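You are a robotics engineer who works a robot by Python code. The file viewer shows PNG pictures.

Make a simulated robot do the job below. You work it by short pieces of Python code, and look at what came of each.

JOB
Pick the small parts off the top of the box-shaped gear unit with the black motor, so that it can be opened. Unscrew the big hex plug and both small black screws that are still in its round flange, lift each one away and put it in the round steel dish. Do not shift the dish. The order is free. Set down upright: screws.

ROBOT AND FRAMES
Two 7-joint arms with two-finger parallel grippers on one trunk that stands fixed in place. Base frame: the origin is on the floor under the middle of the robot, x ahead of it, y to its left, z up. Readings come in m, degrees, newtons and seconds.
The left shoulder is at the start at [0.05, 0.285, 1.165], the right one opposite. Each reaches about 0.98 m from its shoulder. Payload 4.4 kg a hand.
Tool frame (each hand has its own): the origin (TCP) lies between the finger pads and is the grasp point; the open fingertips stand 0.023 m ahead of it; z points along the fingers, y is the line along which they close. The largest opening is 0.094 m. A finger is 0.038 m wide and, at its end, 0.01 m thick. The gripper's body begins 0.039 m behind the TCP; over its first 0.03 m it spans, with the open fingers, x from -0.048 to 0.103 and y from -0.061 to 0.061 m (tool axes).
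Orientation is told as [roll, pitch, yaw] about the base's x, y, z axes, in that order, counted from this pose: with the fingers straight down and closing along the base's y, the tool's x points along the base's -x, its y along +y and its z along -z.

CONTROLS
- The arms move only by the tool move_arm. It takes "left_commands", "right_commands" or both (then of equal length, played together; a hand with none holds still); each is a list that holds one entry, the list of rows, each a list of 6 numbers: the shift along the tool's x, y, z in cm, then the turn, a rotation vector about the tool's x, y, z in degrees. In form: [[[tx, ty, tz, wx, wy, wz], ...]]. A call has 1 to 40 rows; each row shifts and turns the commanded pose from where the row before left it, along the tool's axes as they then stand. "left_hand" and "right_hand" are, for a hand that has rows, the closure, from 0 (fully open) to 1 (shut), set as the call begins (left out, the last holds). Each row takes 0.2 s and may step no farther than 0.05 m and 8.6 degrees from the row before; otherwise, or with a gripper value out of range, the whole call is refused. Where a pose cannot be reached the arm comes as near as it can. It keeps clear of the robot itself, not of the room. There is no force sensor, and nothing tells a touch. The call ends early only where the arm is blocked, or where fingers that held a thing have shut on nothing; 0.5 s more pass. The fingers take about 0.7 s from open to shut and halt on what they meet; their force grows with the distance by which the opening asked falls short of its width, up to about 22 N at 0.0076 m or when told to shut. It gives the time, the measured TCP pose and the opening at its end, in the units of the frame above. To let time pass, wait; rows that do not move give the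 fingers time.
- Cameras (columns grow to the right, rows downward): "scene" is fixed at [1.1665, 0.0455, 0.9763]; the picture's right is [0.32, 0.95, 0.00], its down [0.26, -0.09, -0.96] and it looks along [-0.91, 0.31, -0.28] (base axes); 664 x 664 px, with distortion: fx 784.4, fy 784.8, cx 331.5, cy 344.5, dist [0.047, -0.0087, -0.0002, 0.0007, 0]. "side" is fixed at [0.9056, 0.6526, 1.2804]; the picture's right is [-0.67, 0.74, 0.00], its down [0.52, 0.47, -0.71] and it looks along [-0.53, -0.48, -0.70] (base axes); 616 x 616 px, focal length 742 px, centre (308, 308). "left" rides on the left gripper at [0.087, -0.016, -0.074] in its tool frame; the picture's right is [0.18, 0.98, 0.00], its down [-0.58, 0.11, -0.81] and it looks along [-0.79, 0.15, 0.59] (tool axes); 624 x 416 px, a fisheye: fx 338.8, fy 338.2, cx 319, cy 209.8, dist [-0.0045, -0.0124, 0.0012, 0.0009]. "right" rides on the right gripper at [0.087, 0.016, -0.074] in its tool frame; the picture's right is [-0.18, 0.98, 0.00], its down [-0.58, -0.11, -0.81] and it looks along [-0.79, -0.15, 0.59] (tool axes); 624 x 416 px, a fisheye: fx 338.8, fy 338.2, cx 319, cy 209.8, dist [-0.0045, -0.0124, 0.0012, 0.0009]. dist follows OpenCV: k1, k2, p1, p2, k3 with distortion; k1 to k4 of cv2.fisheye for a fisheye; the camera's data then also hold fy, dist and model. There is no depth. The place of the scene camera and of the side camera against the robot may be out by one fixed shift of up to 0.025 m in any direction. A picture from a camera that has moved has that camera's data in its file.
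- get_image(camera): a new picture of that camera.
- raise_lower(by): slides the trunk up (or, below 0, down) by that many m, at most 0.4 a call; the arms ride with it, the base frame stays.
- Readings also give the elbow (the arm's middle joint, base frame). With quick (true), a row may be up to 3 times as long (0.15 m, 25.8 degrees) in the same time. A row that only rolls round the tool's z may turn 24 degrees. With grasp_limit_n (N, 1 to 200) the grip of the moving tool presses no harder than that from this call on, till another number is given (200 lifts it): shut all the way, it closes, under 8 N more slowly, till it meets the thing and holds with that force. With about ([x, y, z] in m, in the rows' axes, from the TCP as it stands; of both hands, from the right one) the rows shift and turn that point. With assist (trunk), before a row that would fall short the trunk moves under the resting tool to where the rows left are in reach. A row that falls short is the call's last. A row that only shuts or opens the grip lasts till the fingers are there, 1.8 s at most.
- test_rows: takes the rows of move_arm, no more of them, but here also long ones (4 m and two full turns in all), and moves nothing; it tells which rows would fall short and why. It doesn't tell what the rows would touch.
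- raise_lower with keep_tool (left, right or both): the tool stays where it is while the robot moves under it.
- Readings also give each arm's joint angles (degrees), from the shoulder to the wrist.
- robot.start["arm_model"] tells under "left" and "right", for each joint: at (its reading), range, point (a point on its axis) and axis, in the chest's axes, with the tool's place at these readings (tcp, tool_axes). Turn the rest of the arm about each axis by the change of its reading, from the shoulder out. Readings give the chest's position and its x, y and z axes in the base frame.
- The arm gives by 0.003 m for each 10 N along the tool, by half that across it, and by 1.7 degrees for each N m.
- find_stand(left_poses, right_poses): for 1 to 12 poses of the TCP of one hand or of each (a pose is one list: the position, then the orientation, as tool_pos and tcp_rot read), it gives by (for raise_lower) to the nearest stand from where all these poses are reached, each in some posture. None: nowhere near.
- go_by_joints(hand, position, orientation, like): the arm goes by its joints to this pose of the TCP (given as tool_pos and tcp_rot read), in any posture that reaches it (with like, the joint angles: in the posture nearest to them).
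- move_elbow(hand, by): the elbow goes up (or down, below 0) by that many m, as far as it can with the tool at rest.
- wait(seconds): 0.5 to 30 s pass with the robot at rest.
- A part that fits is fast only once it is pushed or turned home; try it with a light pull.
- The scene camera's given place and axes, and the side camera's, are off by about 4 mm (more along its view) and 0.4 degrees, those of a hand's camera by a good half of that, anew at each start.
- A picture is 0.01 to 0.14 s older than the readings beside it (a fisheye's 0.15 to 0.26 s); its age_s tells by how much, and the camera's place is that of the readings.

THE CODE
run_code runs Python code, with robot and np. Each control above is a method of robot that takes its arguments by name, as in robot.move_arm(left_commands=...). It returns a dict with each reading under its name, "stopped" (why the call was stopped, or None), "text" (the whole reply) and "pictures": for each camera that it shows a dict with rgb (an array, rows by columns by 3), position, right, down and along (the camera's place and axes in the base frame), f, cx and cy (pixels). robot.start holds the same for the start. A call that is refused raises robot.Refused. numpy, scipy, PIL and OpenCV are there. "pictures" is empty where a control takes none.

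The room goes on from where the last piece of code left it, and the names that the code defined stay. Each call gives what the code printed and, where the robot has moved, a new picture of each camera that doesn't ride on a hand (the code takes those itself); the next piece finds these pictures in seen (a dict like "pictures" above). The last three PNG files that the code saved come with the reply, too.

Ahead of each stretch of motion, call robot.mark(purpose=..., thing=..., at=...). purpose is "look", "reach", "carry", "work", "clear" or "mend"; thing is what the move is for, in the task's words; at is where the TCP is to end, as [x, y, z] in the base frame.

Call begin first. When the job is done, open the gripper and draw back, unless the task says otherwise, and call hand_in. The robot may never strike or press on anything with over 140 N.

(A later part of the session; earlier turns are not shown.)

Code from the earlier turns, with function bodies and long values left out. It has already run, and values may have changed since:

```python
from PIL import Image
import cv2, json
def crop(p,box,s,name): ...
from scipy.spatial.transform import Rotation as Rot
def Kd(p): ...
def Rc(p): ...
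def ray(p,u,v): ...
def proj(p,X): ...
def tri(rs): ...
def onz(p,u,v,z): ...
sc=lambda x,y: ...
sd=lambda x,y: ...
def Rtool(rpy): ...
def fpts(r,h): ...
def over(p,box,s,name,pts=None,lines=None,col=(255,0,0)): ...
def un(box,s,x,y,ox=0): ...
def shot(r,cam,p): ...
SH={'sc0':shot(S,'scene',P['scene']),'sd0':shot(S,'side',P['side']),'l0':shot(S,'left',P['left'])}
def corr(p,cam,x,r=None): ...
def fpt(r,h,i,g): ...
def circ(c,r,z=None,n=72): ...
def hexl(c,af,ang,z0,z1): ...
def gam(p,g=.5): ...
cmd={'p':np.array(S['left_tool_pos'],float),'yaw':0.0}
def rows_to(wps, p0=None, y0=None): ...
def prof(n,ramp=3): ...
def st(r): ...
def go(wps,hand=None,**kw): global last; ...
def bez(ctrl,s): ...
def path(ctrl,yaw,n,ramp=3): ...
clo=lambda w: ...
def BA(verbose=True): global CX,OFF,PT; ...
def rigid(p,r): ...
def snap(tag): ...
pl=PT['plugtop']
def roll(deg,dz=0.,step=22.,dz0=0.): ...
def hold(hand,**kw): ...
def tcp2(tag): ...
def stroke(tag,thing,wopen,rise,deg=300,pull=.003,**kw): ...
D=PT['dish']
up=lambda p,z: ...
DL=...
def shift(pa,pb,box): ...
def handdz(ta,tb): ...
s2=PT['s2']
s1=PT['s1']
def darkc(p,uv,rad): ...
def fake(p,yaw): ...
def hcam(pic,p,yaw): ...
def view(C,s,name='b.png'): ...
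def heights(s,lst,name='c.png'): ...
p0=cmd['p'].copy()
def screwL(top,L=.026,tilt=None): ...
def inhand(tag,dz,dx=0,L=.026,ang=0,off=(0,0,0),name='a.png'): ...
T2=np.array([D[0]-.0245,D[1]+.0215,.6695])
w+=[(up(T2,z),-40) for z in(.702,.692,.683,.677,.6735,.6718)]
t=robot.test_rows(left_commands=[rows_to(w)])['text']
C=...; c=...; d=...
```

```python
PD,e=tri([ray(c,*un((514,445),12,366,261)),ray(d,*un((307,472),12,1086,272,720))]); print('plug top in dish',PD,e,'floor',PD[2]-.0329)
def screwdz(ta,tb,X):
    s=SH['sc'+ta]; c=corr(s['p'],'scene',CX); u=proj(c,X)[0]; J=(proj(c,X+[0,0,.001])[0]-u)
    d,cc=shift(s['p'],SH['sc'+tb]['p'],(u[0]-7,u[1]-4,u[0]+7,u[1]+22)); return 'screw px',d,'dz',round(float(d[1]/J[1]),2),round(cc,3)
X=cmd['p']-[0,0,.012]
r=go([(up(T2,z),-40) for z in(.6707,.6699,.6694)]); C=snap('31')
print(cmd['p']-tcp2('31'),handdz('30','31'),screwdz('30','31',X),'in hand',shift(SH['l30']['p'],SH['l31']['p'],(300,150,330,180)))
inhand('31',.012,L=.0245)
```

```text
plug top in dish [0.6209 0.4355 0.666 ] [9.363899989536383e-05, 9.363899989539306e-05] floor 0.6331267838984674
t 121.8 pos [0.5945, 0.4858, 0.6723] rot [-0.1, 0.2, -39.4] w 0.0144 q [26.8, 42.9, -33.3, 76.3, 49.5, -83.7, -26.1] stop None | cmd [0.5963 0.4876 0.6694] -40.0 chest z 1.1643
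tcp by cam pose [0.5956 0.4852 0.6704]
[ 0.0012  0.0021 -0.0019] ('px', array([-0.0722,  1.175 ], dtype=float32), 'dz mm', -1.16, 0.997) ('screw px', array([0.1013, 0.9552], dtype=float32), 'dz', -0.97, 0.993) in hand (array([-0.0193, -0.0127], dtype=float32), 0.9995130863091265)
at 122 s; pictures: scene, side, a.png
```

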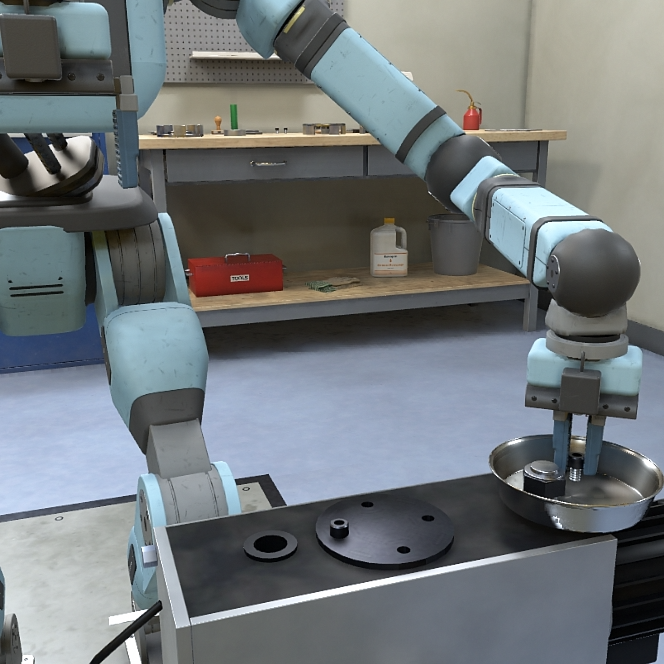

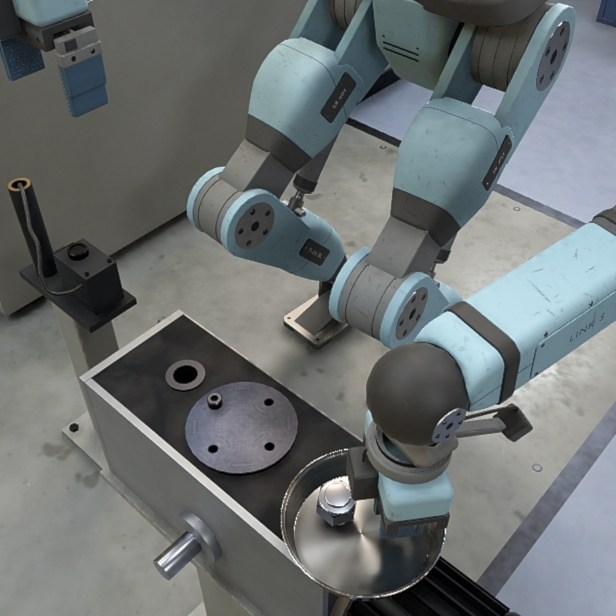

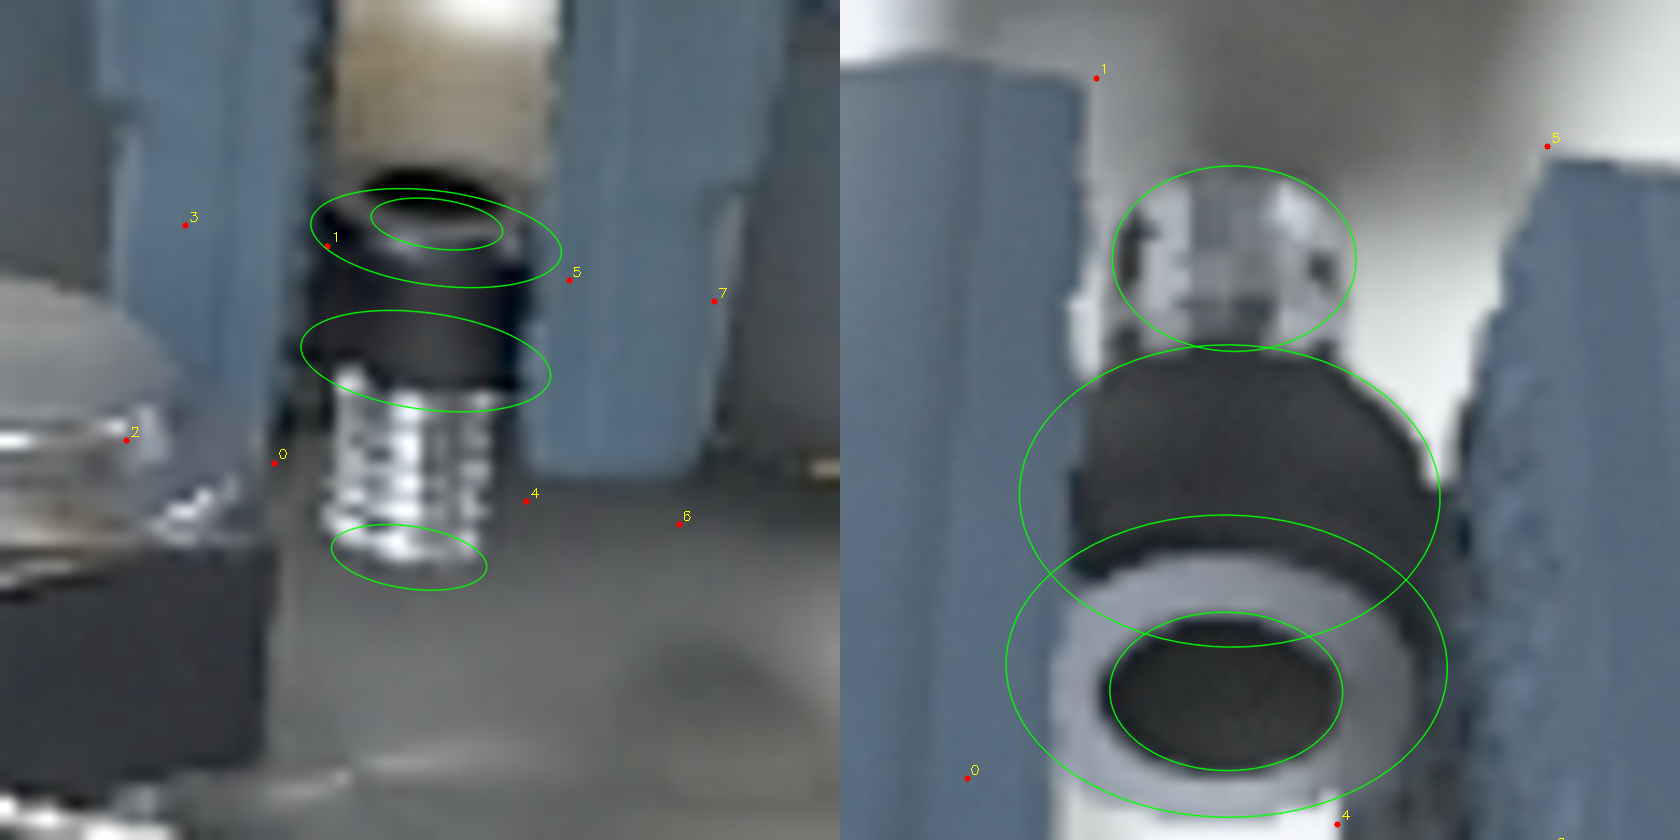

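```python
r=go([(up(T2,z),-40) for z in(.6689,.6686)]); C=snap('32')
print(cmd['p']-tcp2('32'),handdz('31','32'),screwdz('31','32',X),'in hand',shift(SH['l30']['p'],SH['l32']['p'],(300,150,330,180)))
print('flange in hand cam',shift(SH['l30']['p'],SH['l31']['p'],(30,170,135,270)),shift(SH['l31']['p'],SH['l32']['p'],(30,170,135,270)))
inhand('32',.012,L=.0245)
```

```text
t 122.3 pos [0.5946, 0.4857, 0.6723] rot [0.0, 0.2, -39.4] w 0.0144 q [26.8, 42.9, -33.3, 76.3, 49.4, -83.7, -26.1] stop None | cmd [0.5963 0.4876 0.6686] -40.0 chest z 1.1642
tcp by cam pose [0.5956 0.4852 0.6705]
[ 0.0012  0.0021 -0.0028] ('px', array([-0.0413,  0.0176], dtype=float32), 'dz mm', -0.02, 0.999) ('screw px', array([0.0192, 0.0652], dtype=float32), 'dz', -0.07, 0.993) in hand (array([-0.0308, -0.0147], dtype=float32), 0.9992393224947574)
flange in hand cam (array([-1.4633,  1.7501], dtype=float32), 0.9697902870567312) (array([-0.1512,  0.143 ], dtype=float32), 0.997658539185445)
at 122 s; pictures: scene, side, a.png
```

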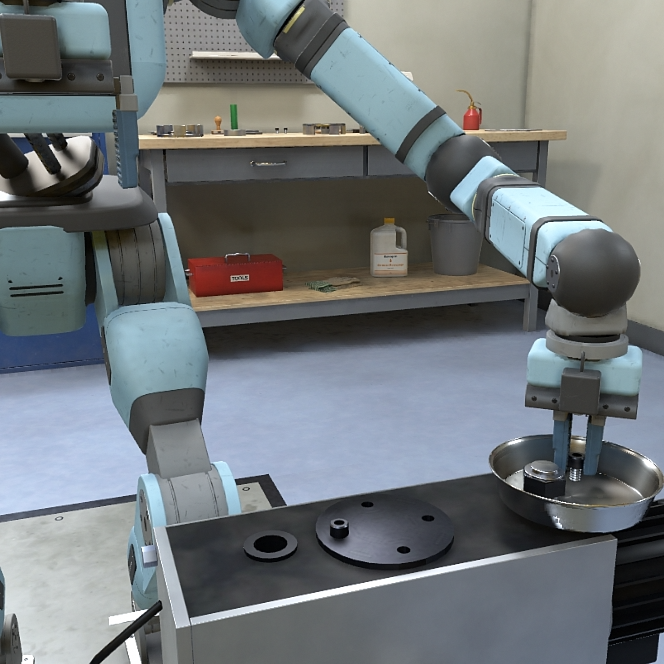

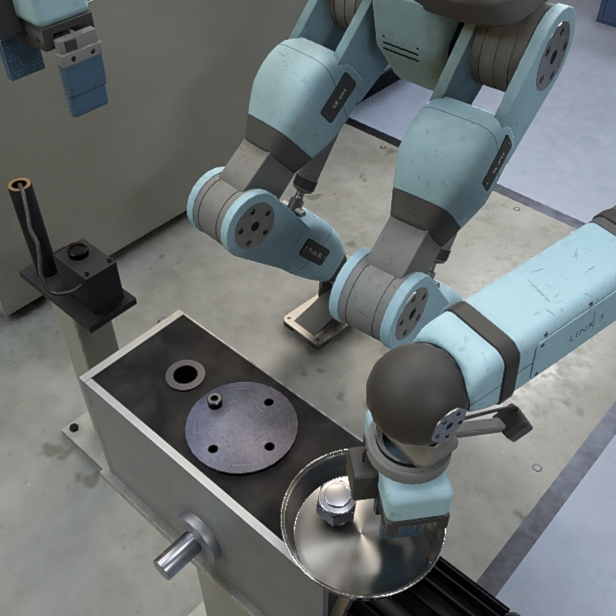

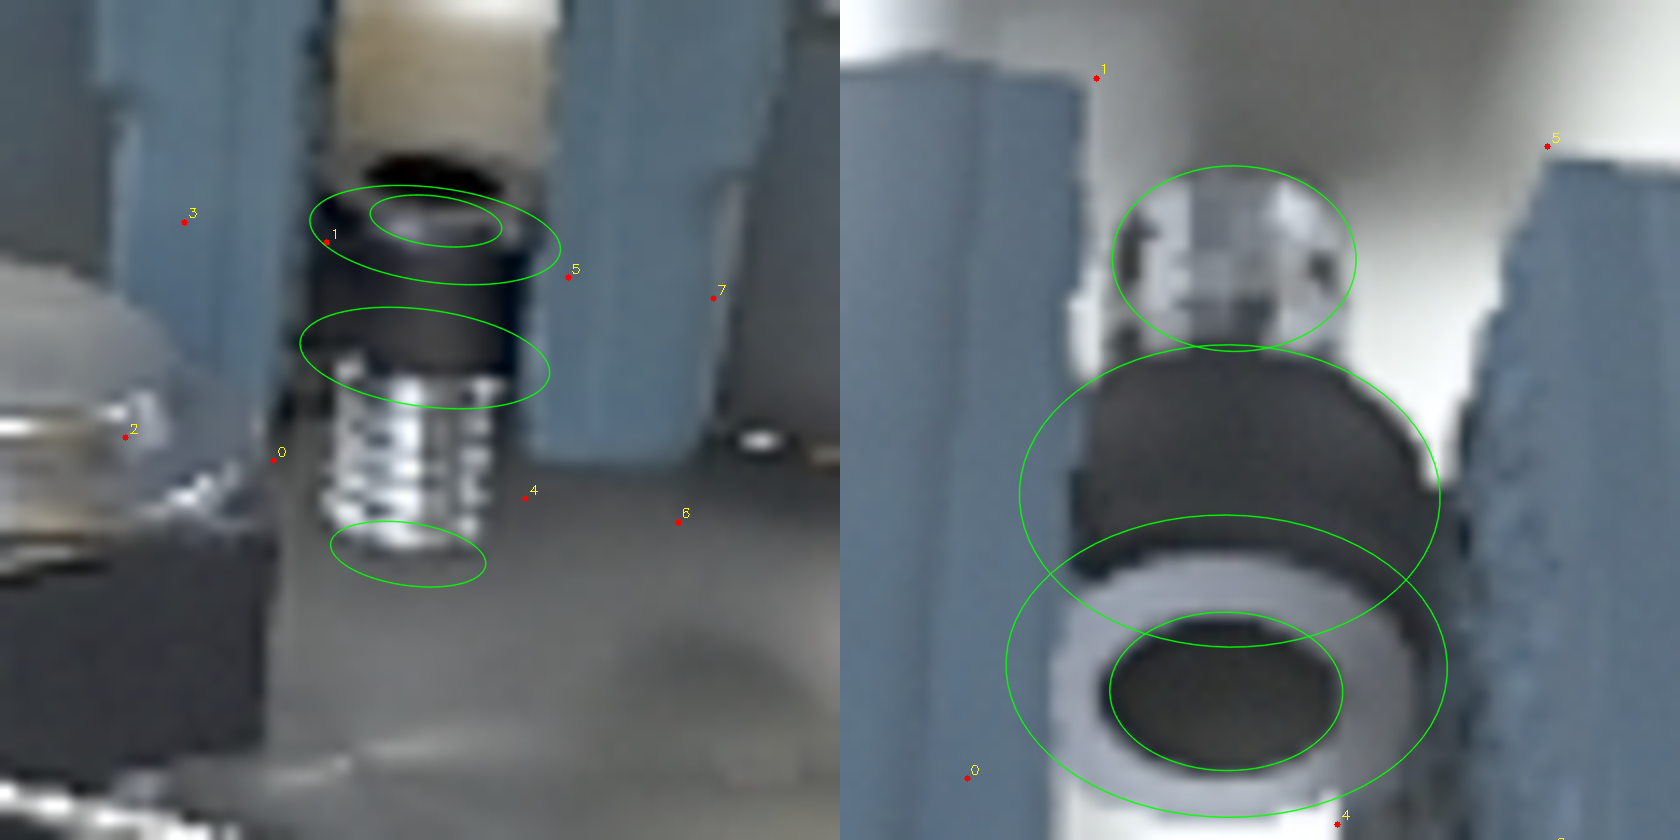

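```python
robot.mark(purpose='clear',thing='small black screw',at=up(T2,.71).tolist())
r=go([(up(T2,z),-40) for z in(.6696,.6703)]); C=snap('33'); print(handdz('32','33'),screwdz('32','33',X))
r=hold(clo(.028)); C=snap('34'); print(handdz('33','34'),screwdz('33','34',X))
inhand('34',.0115,L=.0245)
```

```text
t 122.8 pos [0.5946, 0.4857, 0.6724] rot [-0.1, 0.2, -39.4] w 0.0144 q [26.8, 42.9, -33.3, 76.3, 49.5, -83.8, -26.1] stop None | cmd [0.5963 0.4876 0.6703] -40.0 chest z 1.1642
tcp by cam pose [0.5957 0.4852 0.6704]
('px', array([ 0.0482, -0.0349], dtype=float32), 'dz mm', 0.03, 1.0) ('screw px', array([ 0.0174, -0.0291], dtype=float32), 'dz', 0.03, 0.999)
t 123.4 pos [0.5957, 0.4863, 0.67] rot [-0.1, 0.2, -40.0] w 0.0278 q [26.8, 42.9, -33.4, 76.3, 49.5, -83.6, -26.5] stop None | cmd [0.5963 0.4876 0.6703] -40.0 chest z 1.1642
tcp by cam pose [0.5939 0.4858 0.6705]
('px', array([-0.6033,  1.0033], dtype=float32), 'dz mm', -0.99, 0.911) ('screw px', array([0.0176, 0.1573], dtype=float32), 'dz', -0.16, 0.945)
at 123 s; pictures: scene, side, a.png
```

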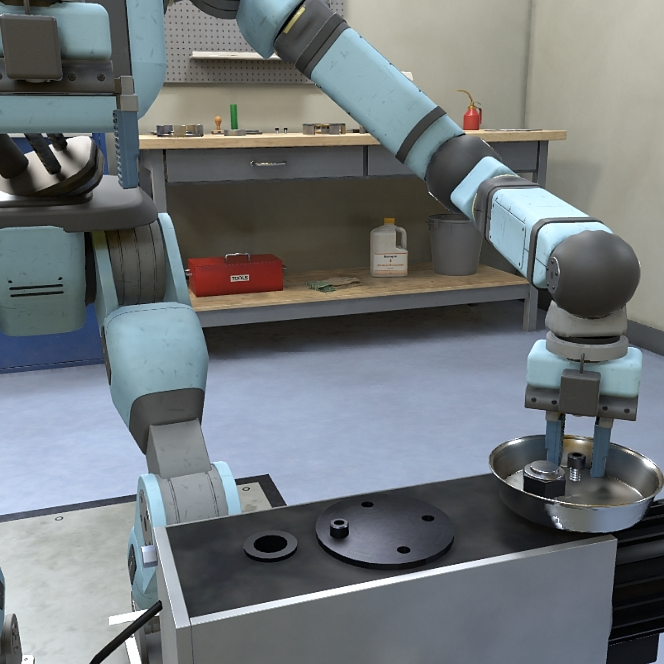

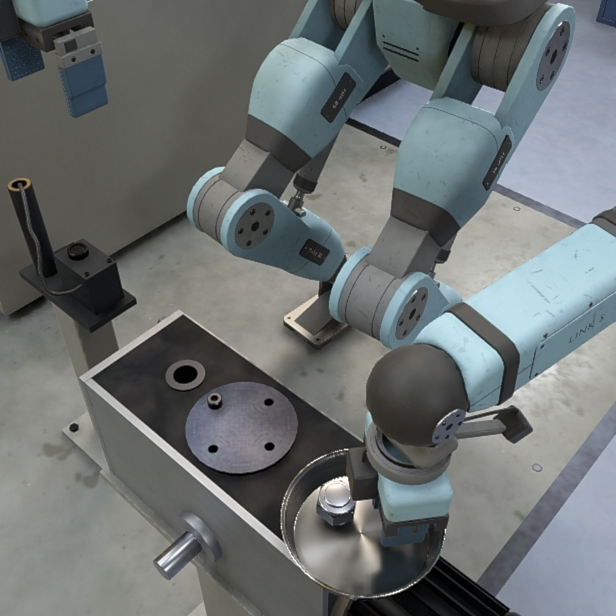

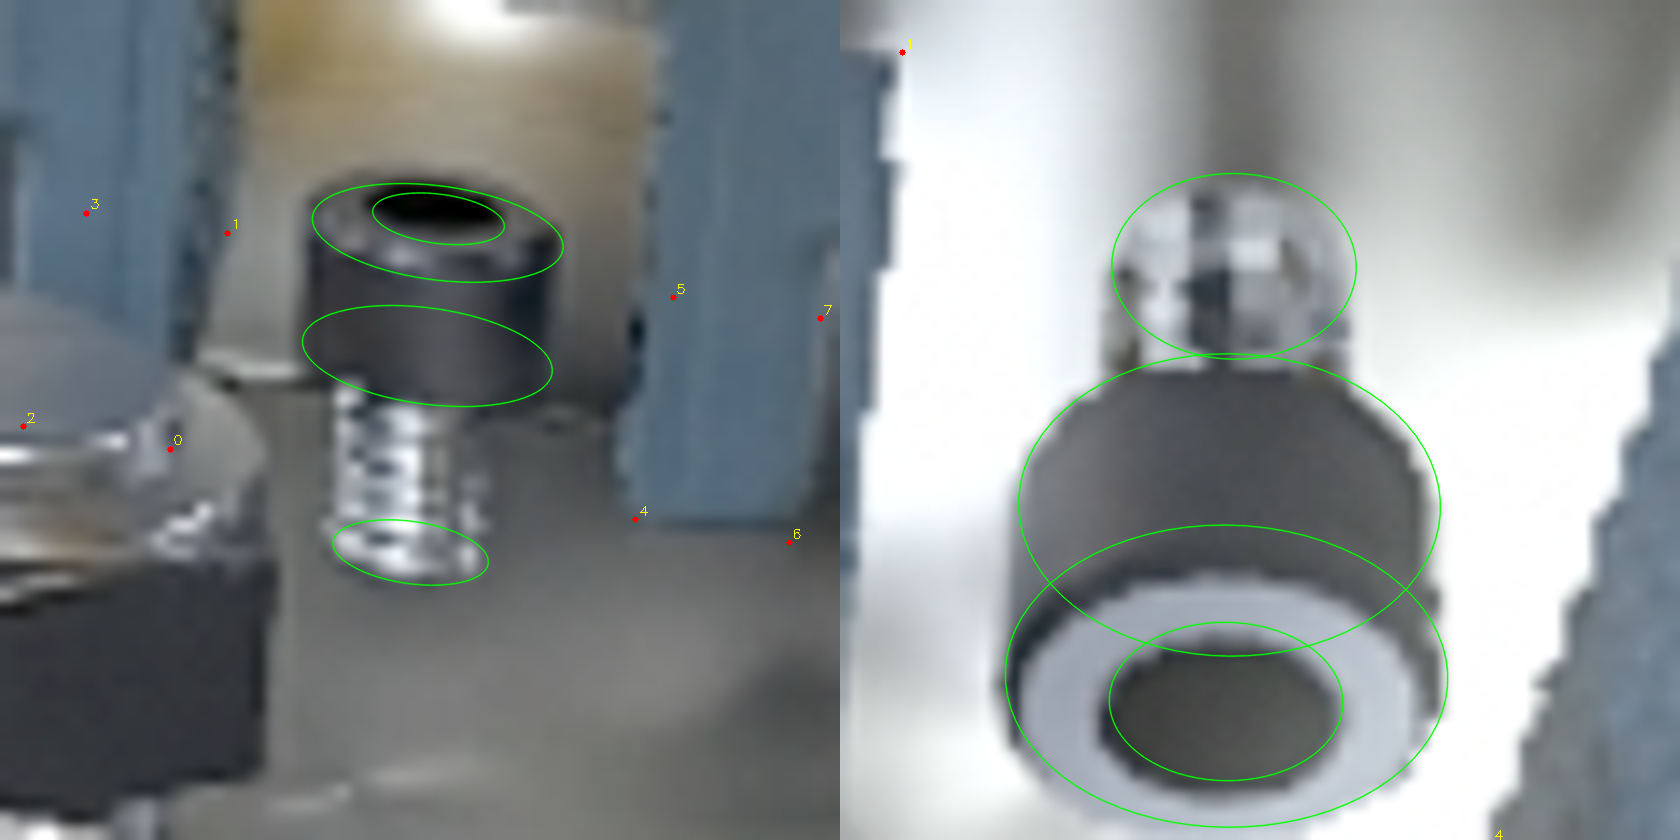

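```python
w=[(up(T2,z),-40) for z in(.673,.679,.689,.701)]
sv=dict(cmd); cmd['p']=w[-1][0]
w+=path([up(T2,.735),[.604,.29,.735],up(s1,.715),up(s1,.672)],-210,22,1.6); cmd.update(sv)
print(np.array([q for q,_ in w])[3::2],np.abs(np.array(rows_to(w))).max(0))
ww=w+[(up(s1,.651),-210)]+[(up(s1,.651),y) for y in np.linspace(-210,130,11)[1:]]
t=robot.test_rows(left_commands=[rows_to(ww)])['text'];print(t)
if 'every' in t:
    robot.mark(purpose='reach',thing='small black screw',at=up(s1,.650).tolist())
    r=go(w); C=snap('35'); print(cmd['p']-tcp2('35'))
    pic=SH['l35']['p']; hc=hcam(pic,cmd['p'],cmd['yaw'])
    over(gam(hc,.6),(0,0,624,416),2,'b.png',np.array([PT[k] for k in('s1','h1','h2')]+[up(s2,.6257),up(pl,.6226)]),[circ(s1,.008)])
    fr=dict(fake(cmd['p'],cmd['yaw']),left_grip_width=last['left_grip_width']); Fp=np.array([fpt(fr,'left',i,CX[21:25]) for i in range(8)])
    over(gam(C['scene'],.7),(280,470,400,560),10,'c.png',Fp,[circ(s1,.008)]);
```

```text
[[0.5963 0.4876 0.701 ]
 [0.5968 0.475  0.7136]
 [0.5977 0.45   0.7206]
 [0.5987 0.4241 0.7241]
 [0.5997 0.3981 0.7257]
 [0.6007 0.3721 0.7258]
 [0.6017 0.346  0.7246]
 [0.6027 0.3201 0.7217]
 [0.6036 0.2946 0.7166]
 [0.6045 0.2702 0.7075]
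 [0.6052 0.2513 0.6901]
 [0.6053 0.2472 0.672 ]] [1.2984 1.2167 1.2409 0.     0.     8.1437]
every row is in reach
t 129.1 pos [0.607, 0.2465, 0.6715] rot [0.1, 0.0, 150.1] w 0.0278 q [45.6, 33.9, -68.3, 81.3, 55.3, -79.4, -166.3] stop None | cmd [0.6053 0.2472 0.672 ] -210.0 chest z 1.1642
tcp by cam pose [0.606  0.2456 0.6721]
[-0.0012  0.0012  0.0002]
at 129 s; pictures: scene, side, b.png, c.png
```

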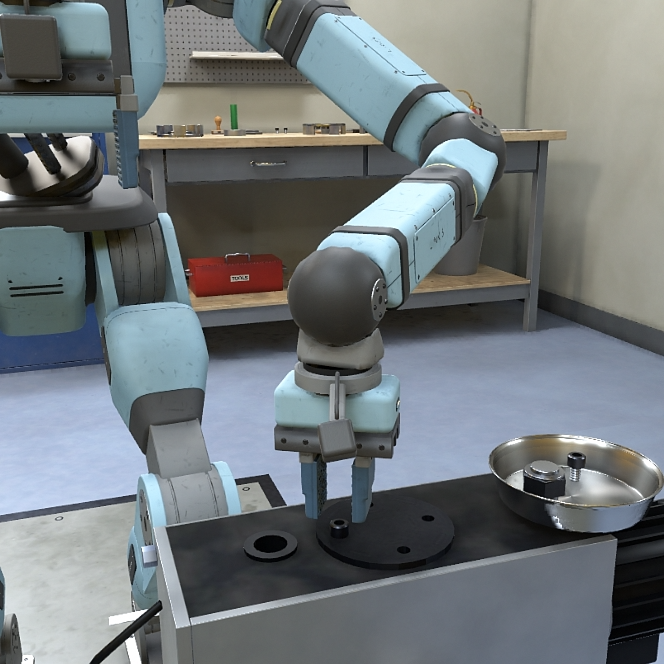

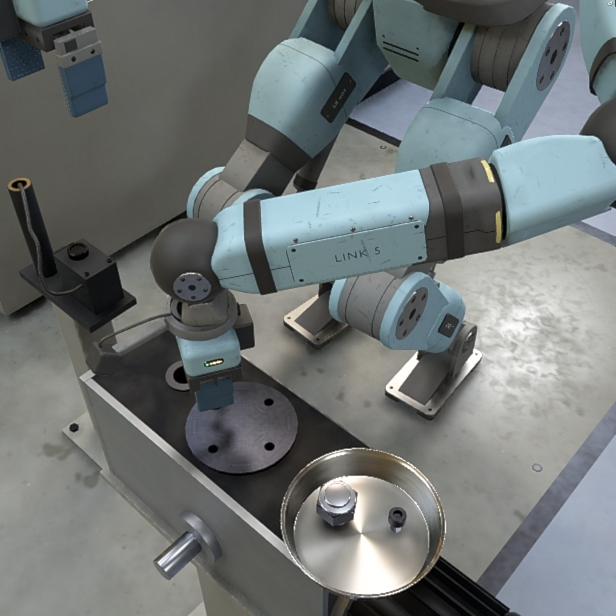

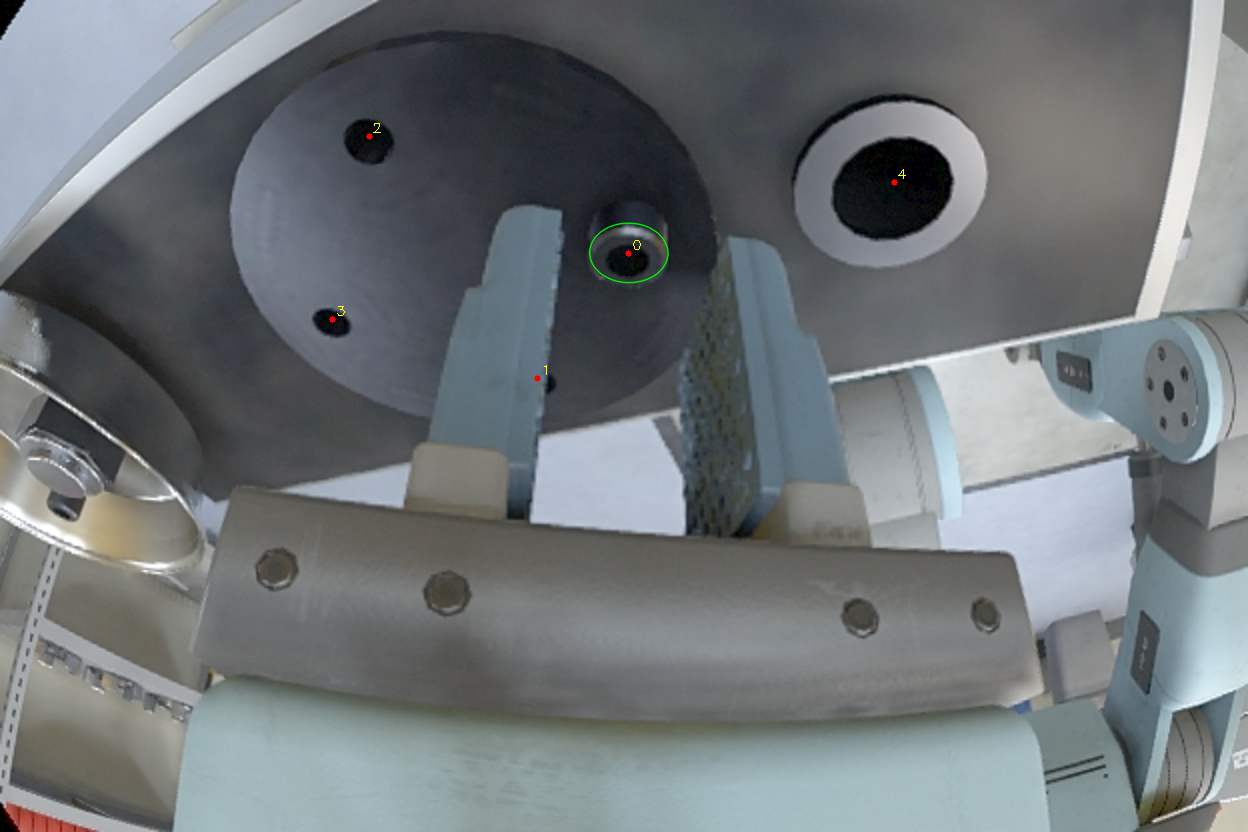

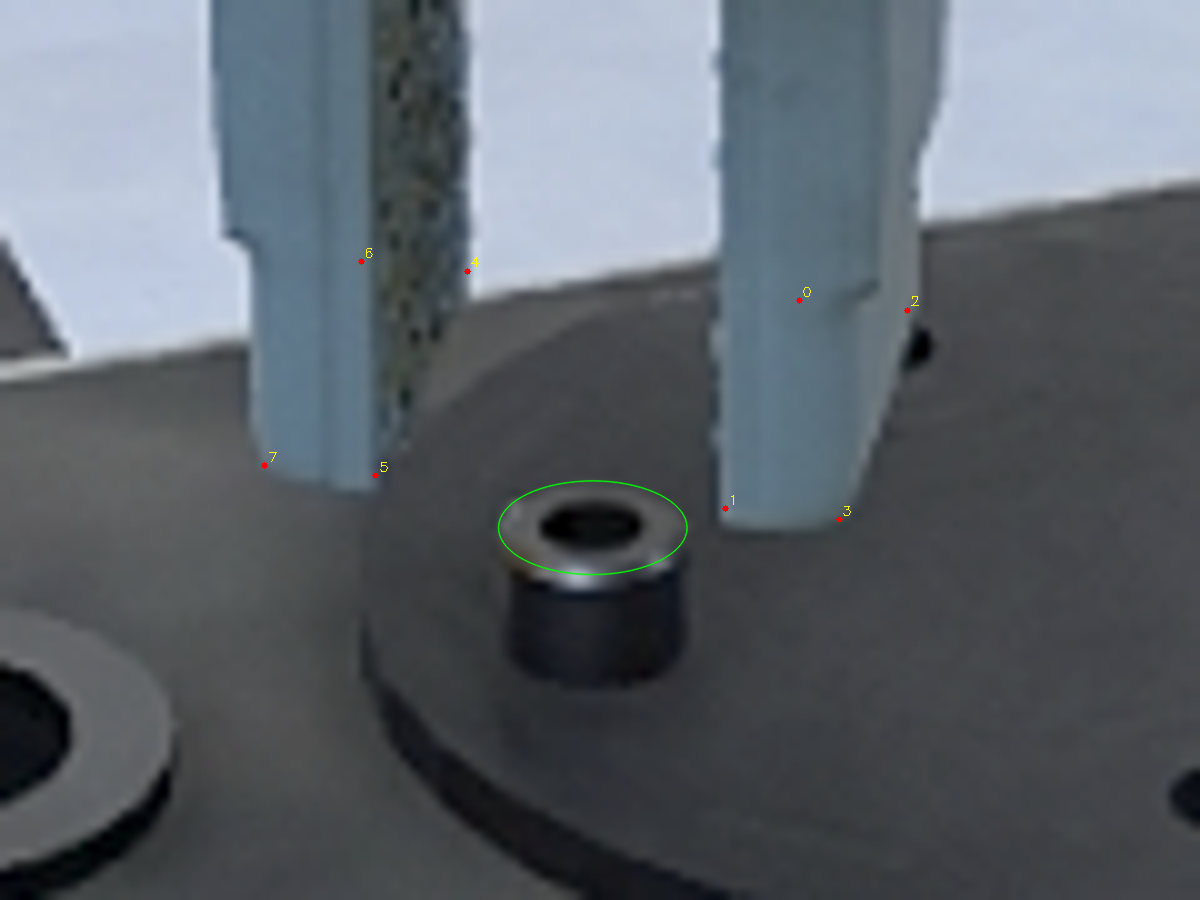

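```python
g1=np.array([s1[0]-.0004,s1[1]+.0004,.6503])
robot.mark(purpose='reach',thing='small black screw',at=g1.tolist())
r=go(path([g1],-210,4,2))
r=hold(1.0); C=snap('36'); view(C,s1,'a.png')
if .011<r['left_grip_width']<.018:
    w=roll(340,.0022+.0004,22,dz0=.001)
    robot.mark(purpose='work',thing='small black screw',at=w[-1][0].tolist())
    r=go(w); print([l for l in last['text'].split('\n') if 'allow' in l],r['left_elbow'])
C=snap('37'); print(cmd['p']-tcp2('37')); view(C,s1)
heights(s1,(('36',0),('37',.00142)))
```

```text
t 130.2 pos [0.6045, 0.2473, 0.6497] rot [0.1, 0.0, 150.2] w 0.0278 q [44.6, 33.0, -68.7, 78.8, 54.5, -77.3, -167.1] stop None | cmd [0.6049 0.2476 0.6503] -210.0 chest z 1.1642
t 131.0 pos [0.6051, 0.2461, 0.6505] rot [0.2, 0.0, 150.2] w 0.0151 q [44.6, 32.9, -68.7, 78.9, 54.6, -77.3, -167.1] stop None | cmd [0.6049 0.2476 0.6503] -210.0 chest z 1.1642
tcp by cam pose [0.6055 0.2466 0.6496]
t 134.9 pos [0.6045, 0.2471, 0.6515] rot [0.2, 0.0, 130.6] w 0.0147 q [19.3, 0.0, -5.3, 79.2, 1.8, -98.5, 136.0] stop None | cmd [0.6049 0.2476 0.6539] 130.0 chest z 1.1653
["left joints allow a turn about the tool's z of: [350.0, 0.0]"] [0.2052, 0.2846, 0.7757]
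tcp by cam pose [0.6064 0.2457 0.6531]
[-0.0005  0.0012  0.0016]
at 135 s; pictures: scene, side, a.png, b.png, c.png
```

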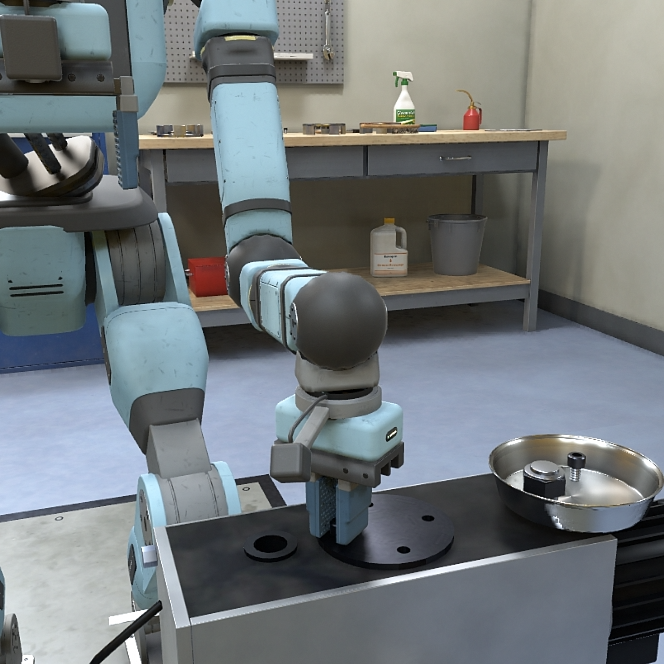

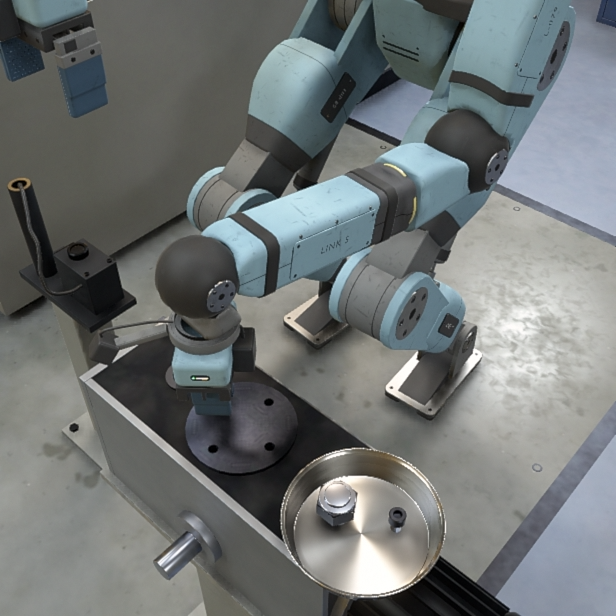

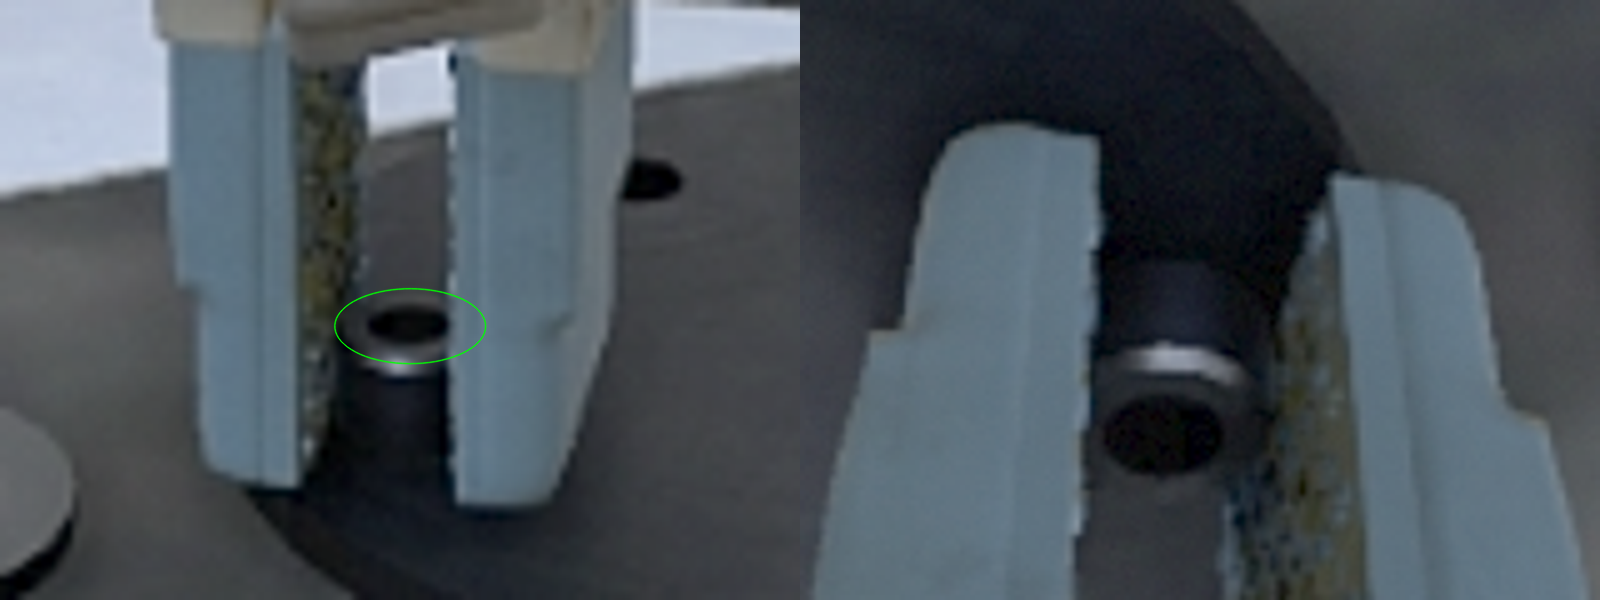

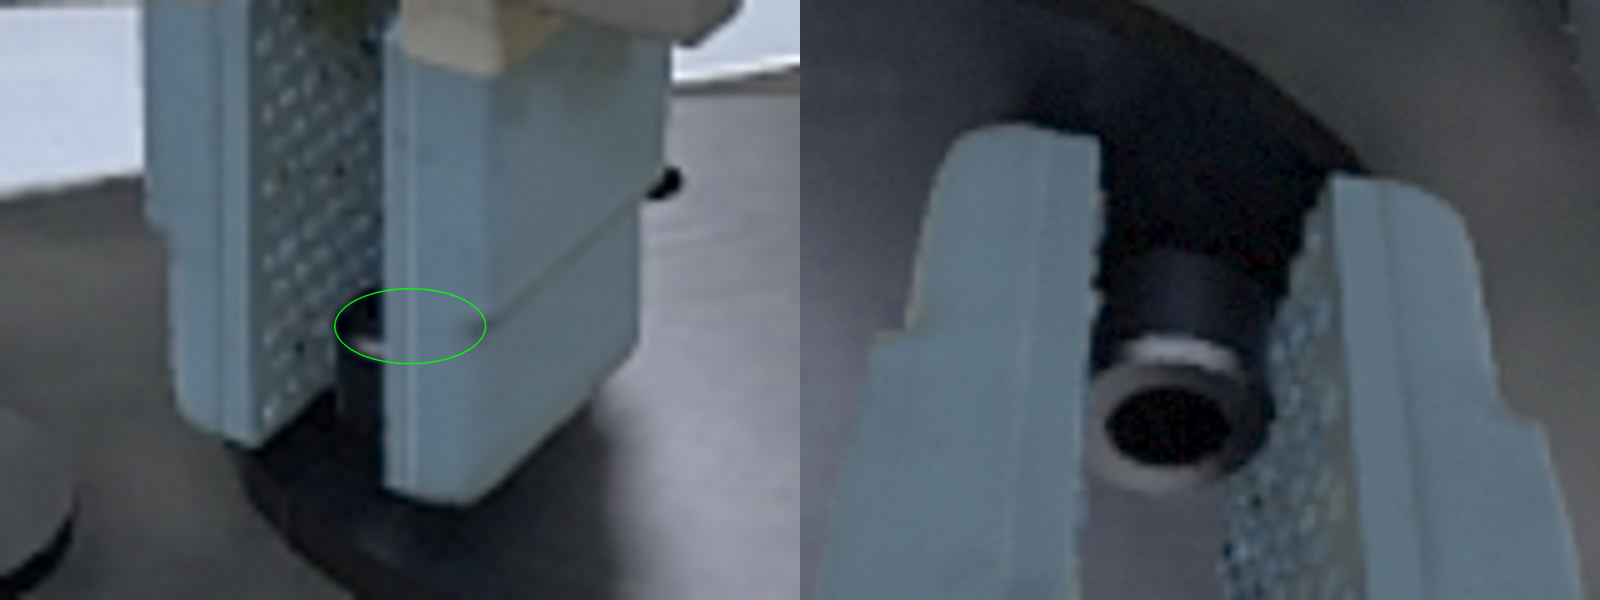

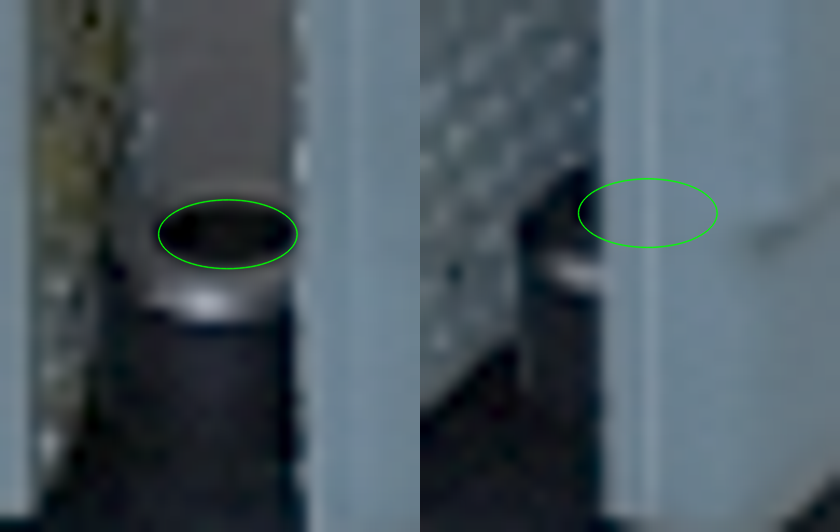

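```python
def stroke2(k,zg,pull):
    robot.mark(purpose='work',thing='small black screw',at=up(g1,zg+.0014+pull).tolist())
    r=hold(clo(.028)); assert r['stopped'] is None and r['left_grip_width']>.025
    r=go(roll(-340,0,24,dz0=zg-cmd['p'][2])); assert r['stopped'] is None
    snap('g%d'%k)
    c=corr(SH['scg%d'%k]['p'],'scene',CX); X=s1+[0,0,.001417*(k-1)]; u=proj(c,X)[0]
    G=cv2.cvtColor(c['rgb'],cv2.COLOR_RGB2GRAY).astype(float); x,y=np.round(u).astype(int); print('socket column',G[y-4:y+6,x-2:x+3].mean(1).round())
    r=hold(1.0); assert r['stopped'] is None and .012<r['left_grip_width']<.018
    r=go(roll(340,.0004+pull,22,dz0=.001)); assert r['stopped'] is None
    C=snap('e%d'%k); print('short',cmd['p']-tcp2('e%d'%k)); return C
for k,zg in((2,.6513),(3,.6524),(4,.6535)): C=stroke2(k,zg,0)
view(C,s1); heights(s1,(('g2',.00142),('g3',.00283),('g4',.00425),('e4',.00567)))
```

```text
t 136.0 pos [0.6045, 0.2465, 0.6538] rot [0.0, 0.0, 130.5] w 0.0287 q [19.4, 0.0, -5.4, 79.4, 1.9, -98.8, 135.7] stop None | cmd [0.6049 0.2476 0.6539] 130.0 chest z 1.1654
t 139.6 pos [0.6042, 0.2452, 0.651] rot [-0.1, 0.0, 150.3] w 0.0287 q [48.1, 34.0, -74.7, 79.1, 57.8, -74.6, -164.9] stop None | cmd [0.6049 0.2476 0.6513] -210.0 chest z 1.1657
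tcp by cam pose [0.6046 0.2462 0.6513]
socket column [62. 54.  0.  0.  1.  0. 19. 64. 62. 66.]
t 140.1 pos [0.604, 0.2449, 0.6509] rot [-0.1, 0.0, 150.3] w 0.0153 q [48.1, 34.0, -74.7, 79.1, 57.8, -74.7, -164.9] stop None | cmd [0.6049 0.2476 0.6513] -210.0 chest z 1.1657
t 143.9 pos [0.6049, 0.247, 0.6535] rot [0.1, -0.3, 130.6] w 0.0152 q [19.4, 0.2, -5.7, 79.1, 2.0, -98.7, 136.2] stop None | cmd [0.6049 0.2476 0.6527] 130.0 chest z 1.1651
tcp by cam pose [0.605  0.2462 0.6522]
short [-0.      0.001  -0.0002]
t 144.6 pos [0.6038, 0.247, 0.6519] rot [-0.1, -0.1, 130.6] w 0.0282 q [19.4, 0.3, -5.7, 79.1, 2.1, -98.4, 136.2] stop None | cmd [0.6049 0.2476 0.6527] 130.0 chest z 1.1651
t 148.2 pos [0.6036, 0.247, 0.652] rot [-0.3, 0.3, 150.5] w 0.0282 q [48.4, 34.2, -75.0, 79.4, 57.8, -74.5, -164.6] stop None | cmd [0.6049 0.2476 0.6524] -210.0 chest z 1.1647
tcp by cam pose [0.6066 0.2466 0.6523]
socket column [50. 74. 13.  0.  3.  1.  2. 60. 62. 73.]
t 148.7 pos [0.6054, 0.2466, 0.6534] rot [-0.1, -0.4, 150.4] w 0.015 q [48.5, 34.0, -75.0, 79.1, 58.1, -74.9, -164.8] stop None | cmd [0.6049 0.2476 0.6524] -210.0 chest z 1.1647
t 152.5 pos [0.6042, 0.247, 0.6548] rot [0.1, -0.1, 130.6] w 0.0148 q [19.5, 1.3, -7.0, 79.5, 3.7, -98.9, 137.4] stop None | cmd [0.6049 0.2476 0.6538] 130.0 chest z 1.1641
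tcp by cam pose [0.6048 0.2468 0.6541]
short [ 0.0004  0.0007 -0.0006]
t 153.0 pos [0.6041, 0.2472, 0.6547] rot [0.1, -0.1, 130.7] w 0.0288 q [19.5, 1.3, -7.0, 79.5, 3.7, -98.9, 137.4] stop None | cmd [0.6049 0.2476 0.6538] 130.0 chest z 1.1641
t 156.6 pos [0.6056, 0.2476, 0.6536] rot [-0.2, -0.2, 150.3] w 0.0288 q [49.0, 34.3, -75.7, 79.4, 58.4, -74.6, -164.4] stop None | cmd [0.6049 0.2476 0.6535] -210.0 chest z 1.1646
tcp by cam pose [0.6055 0.247  0.6545]
socket column [61. 43.  4.  1.  2.  0. 28. 57. 59. 59.]
t 157.4 pos [0.6053, 0.2478, 0.6536] rot [0.3, 0.0, 150.3] w 0.015 q [48.8, 34.4, -75.5, 79.4, 58.8, -74.4, -164.6] stop None | cmd [0.6049 0.2476 0.6535] -210.0 chest z 1.1646
t 161.3 pos [0.6034, 0.2476, 0.6552] rot [0.2, -0.2, 130.7] w 0.0147 q [19.5, 1.4, -7.0, 79.6, 3.8, -99.1, 137.5] stop None | cmd [0.6049 0.2476 0.6549] 130.0 chest z 1.1644
tcp by cam pose [0.6037 0.2462 0.6562]
short [ 0.0014  0.0007 -0.0008]
at 161 s; pictures: scene, side, b.png, c.png
```

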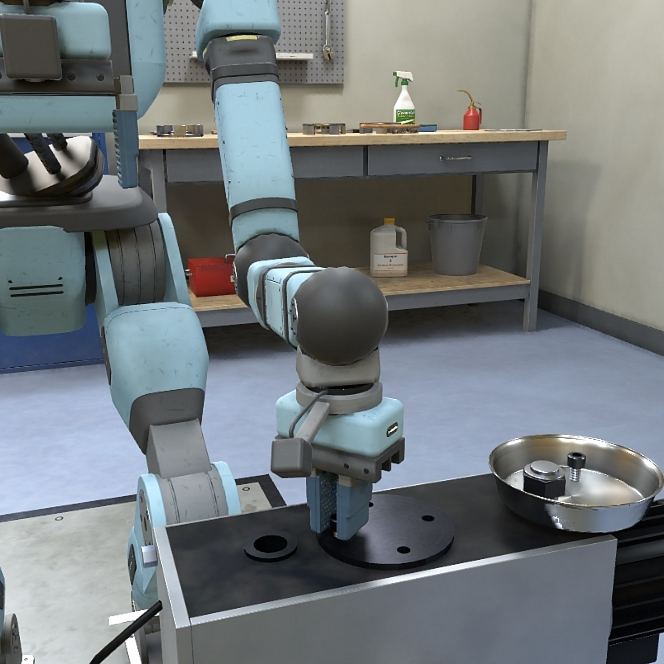

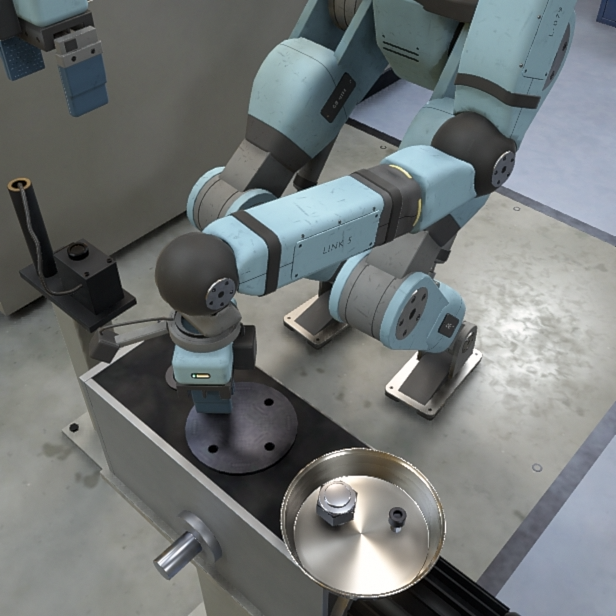

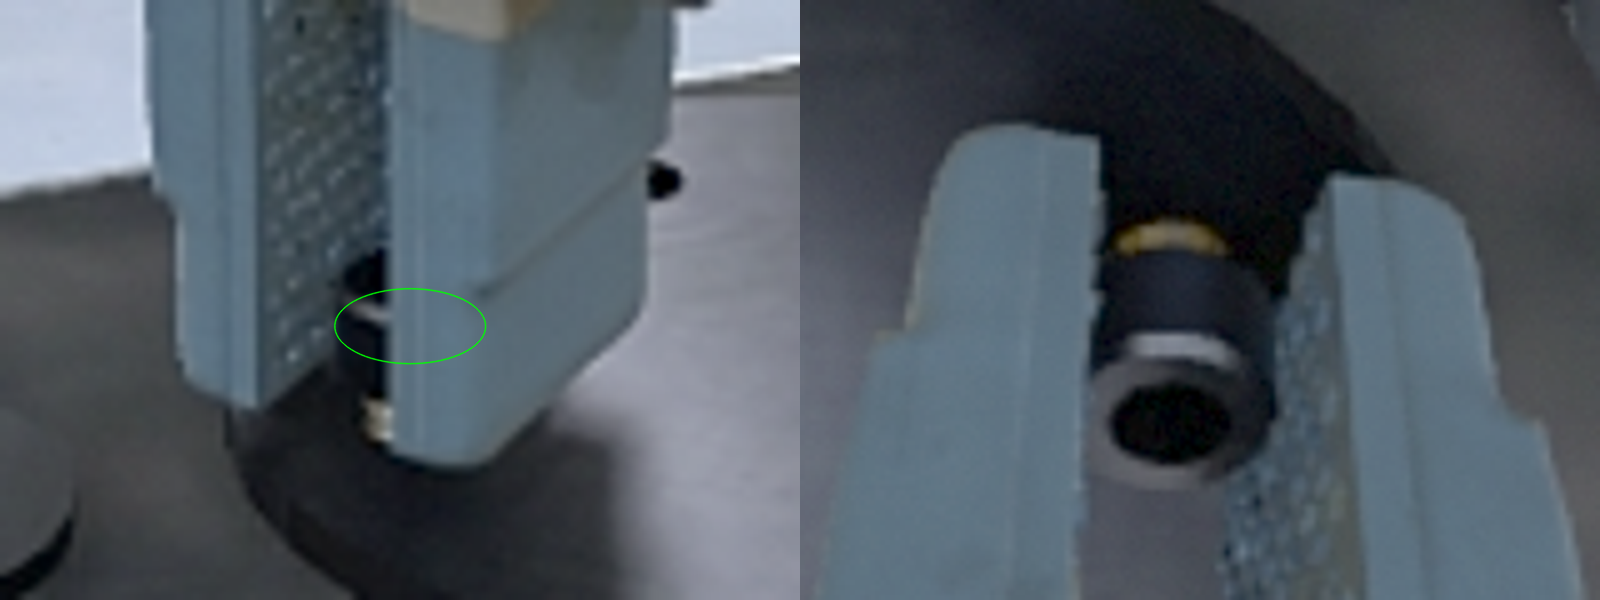

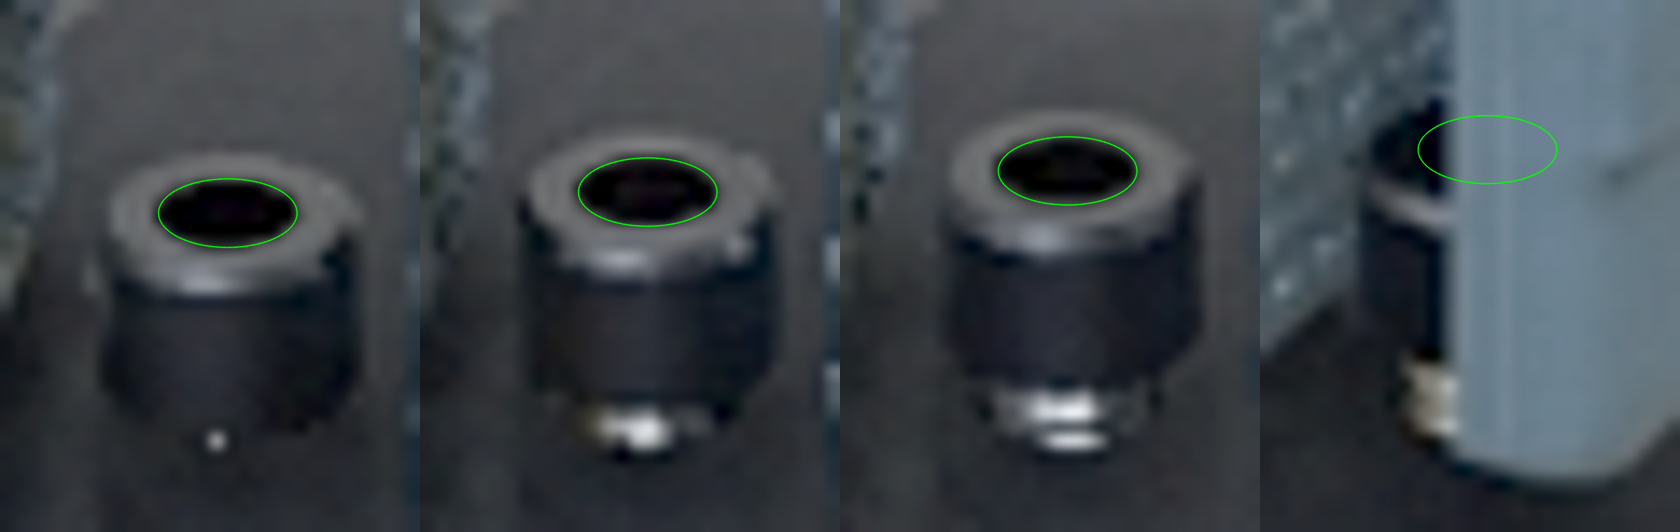

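```python
C=stroke2(5,.6543,0)
C=stroke2(6,.6555,.0027)
view(C,s1); heights(s1,(('g5',.00567),('e5',.00708),('g6',.00708),('e6',.0085)))
```

```text
t 162.0 pos [0.6048, 0.2471, 0.6546] rot [0.2, -0.2, 130.5] w 0.0276 q [19.6, 1.5, -7.1, 79.3, 3.9, -99.0, 137.3] stop None | cmd [0.6049 0.2476 0.6549] 130.0 chest z 1.1644
t 165.6 pos [0.605, 0.247, 0.6546] rot [0.2, 0.2, 150.4] w 0.0276 q [49.2, 34.5, -76.1, 79.5, 59.0, -73.9, -164.3] stop None | cmd [0.6049 0.2476 0.6543] -210.0 chest z 1.1652
tcp by cam pose [0.6052 0.247  0.6542]
socket column [43. 62. 27.  1.  3.  1.  5. 42. 56. 63.]
t 166.2 pos [0.6043, 0.2463, 0.6544] rot [0.3, 0.2, 150.4] w 0.015 q [49.1, 34.5, -76.0, 79.5, 59.0, -73.9, -164.3] stop None | cmd [0.6049 0.2476 0.6543] -210.0 chest z 1.1652
t 170.0 pos [0.6042, 0.2466, 0.6557] rot [0.5, -0.2, 130.6] w 0.015 q [19.8, 2.1, -8.0, 79.4, 5.0, -99.2, 138.3] stop None | cmd [0.6049 0.2476 0.6557] 130.0 chest z 1.1649
tcp by cam pose [0.605  0.2466 0.6565]
short [ 0.0003  0.0011 -0.0004]
t 170.5 pos [0.6059, 0.2469, 0.6564] rot [0.1, -0.2, 130.5] w 0.0281 q [19.8, 2.2, -8.1, 79.4, 4.8, -98.9, 138.3] stop None | cmd [0.6049 0.2476 0.6557] 130.0 chest z 1.1649
t 174.1 pos [0.6056, 0.2471, 0.6563] rot [-0.2, -0.1, 150.2] w 0.0281 q [49.8, 34.5, -76.9, 79.5, 59.2, -74.1, -164.1] stop None | cmd [0.6049 0.2476 0.6555] -210.0 chest z 1.165
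tcp by cam pose [0.6054 0.2483 0.6558]
socket column [57. 52.  1.  3.  3.  0. 27. 64. 61. 58.]
t 174.8 pos [0.6042, 0.2463, 0.6561] rot [-0.1, -0.2, 150.7] w 0.0148 q [49.7, 34.5, -76.8, 79.6, 59.2, -74.1, -163.7] stop None | cmd [0.6049 0.2476 0.6555] -210.0 chest z 1.165
t 178.6 pos [0.6046, 0.2455, 0.6575] rot [0.2, 0.2, 130.9] w 0.0147 q [19.7, 2.7, -8.6, 79.9, 5.7, -99.0, 139.1] stop None | cmd [0.6049 0.2476 0.6596] 130.0 chest z 1.1649
tcp by cam pose [0.6062 0.246  0.6569]
short [-0.0005  0.0019  0.0024]
at 179 s; pictures: scene, side, b.png, c.png
```

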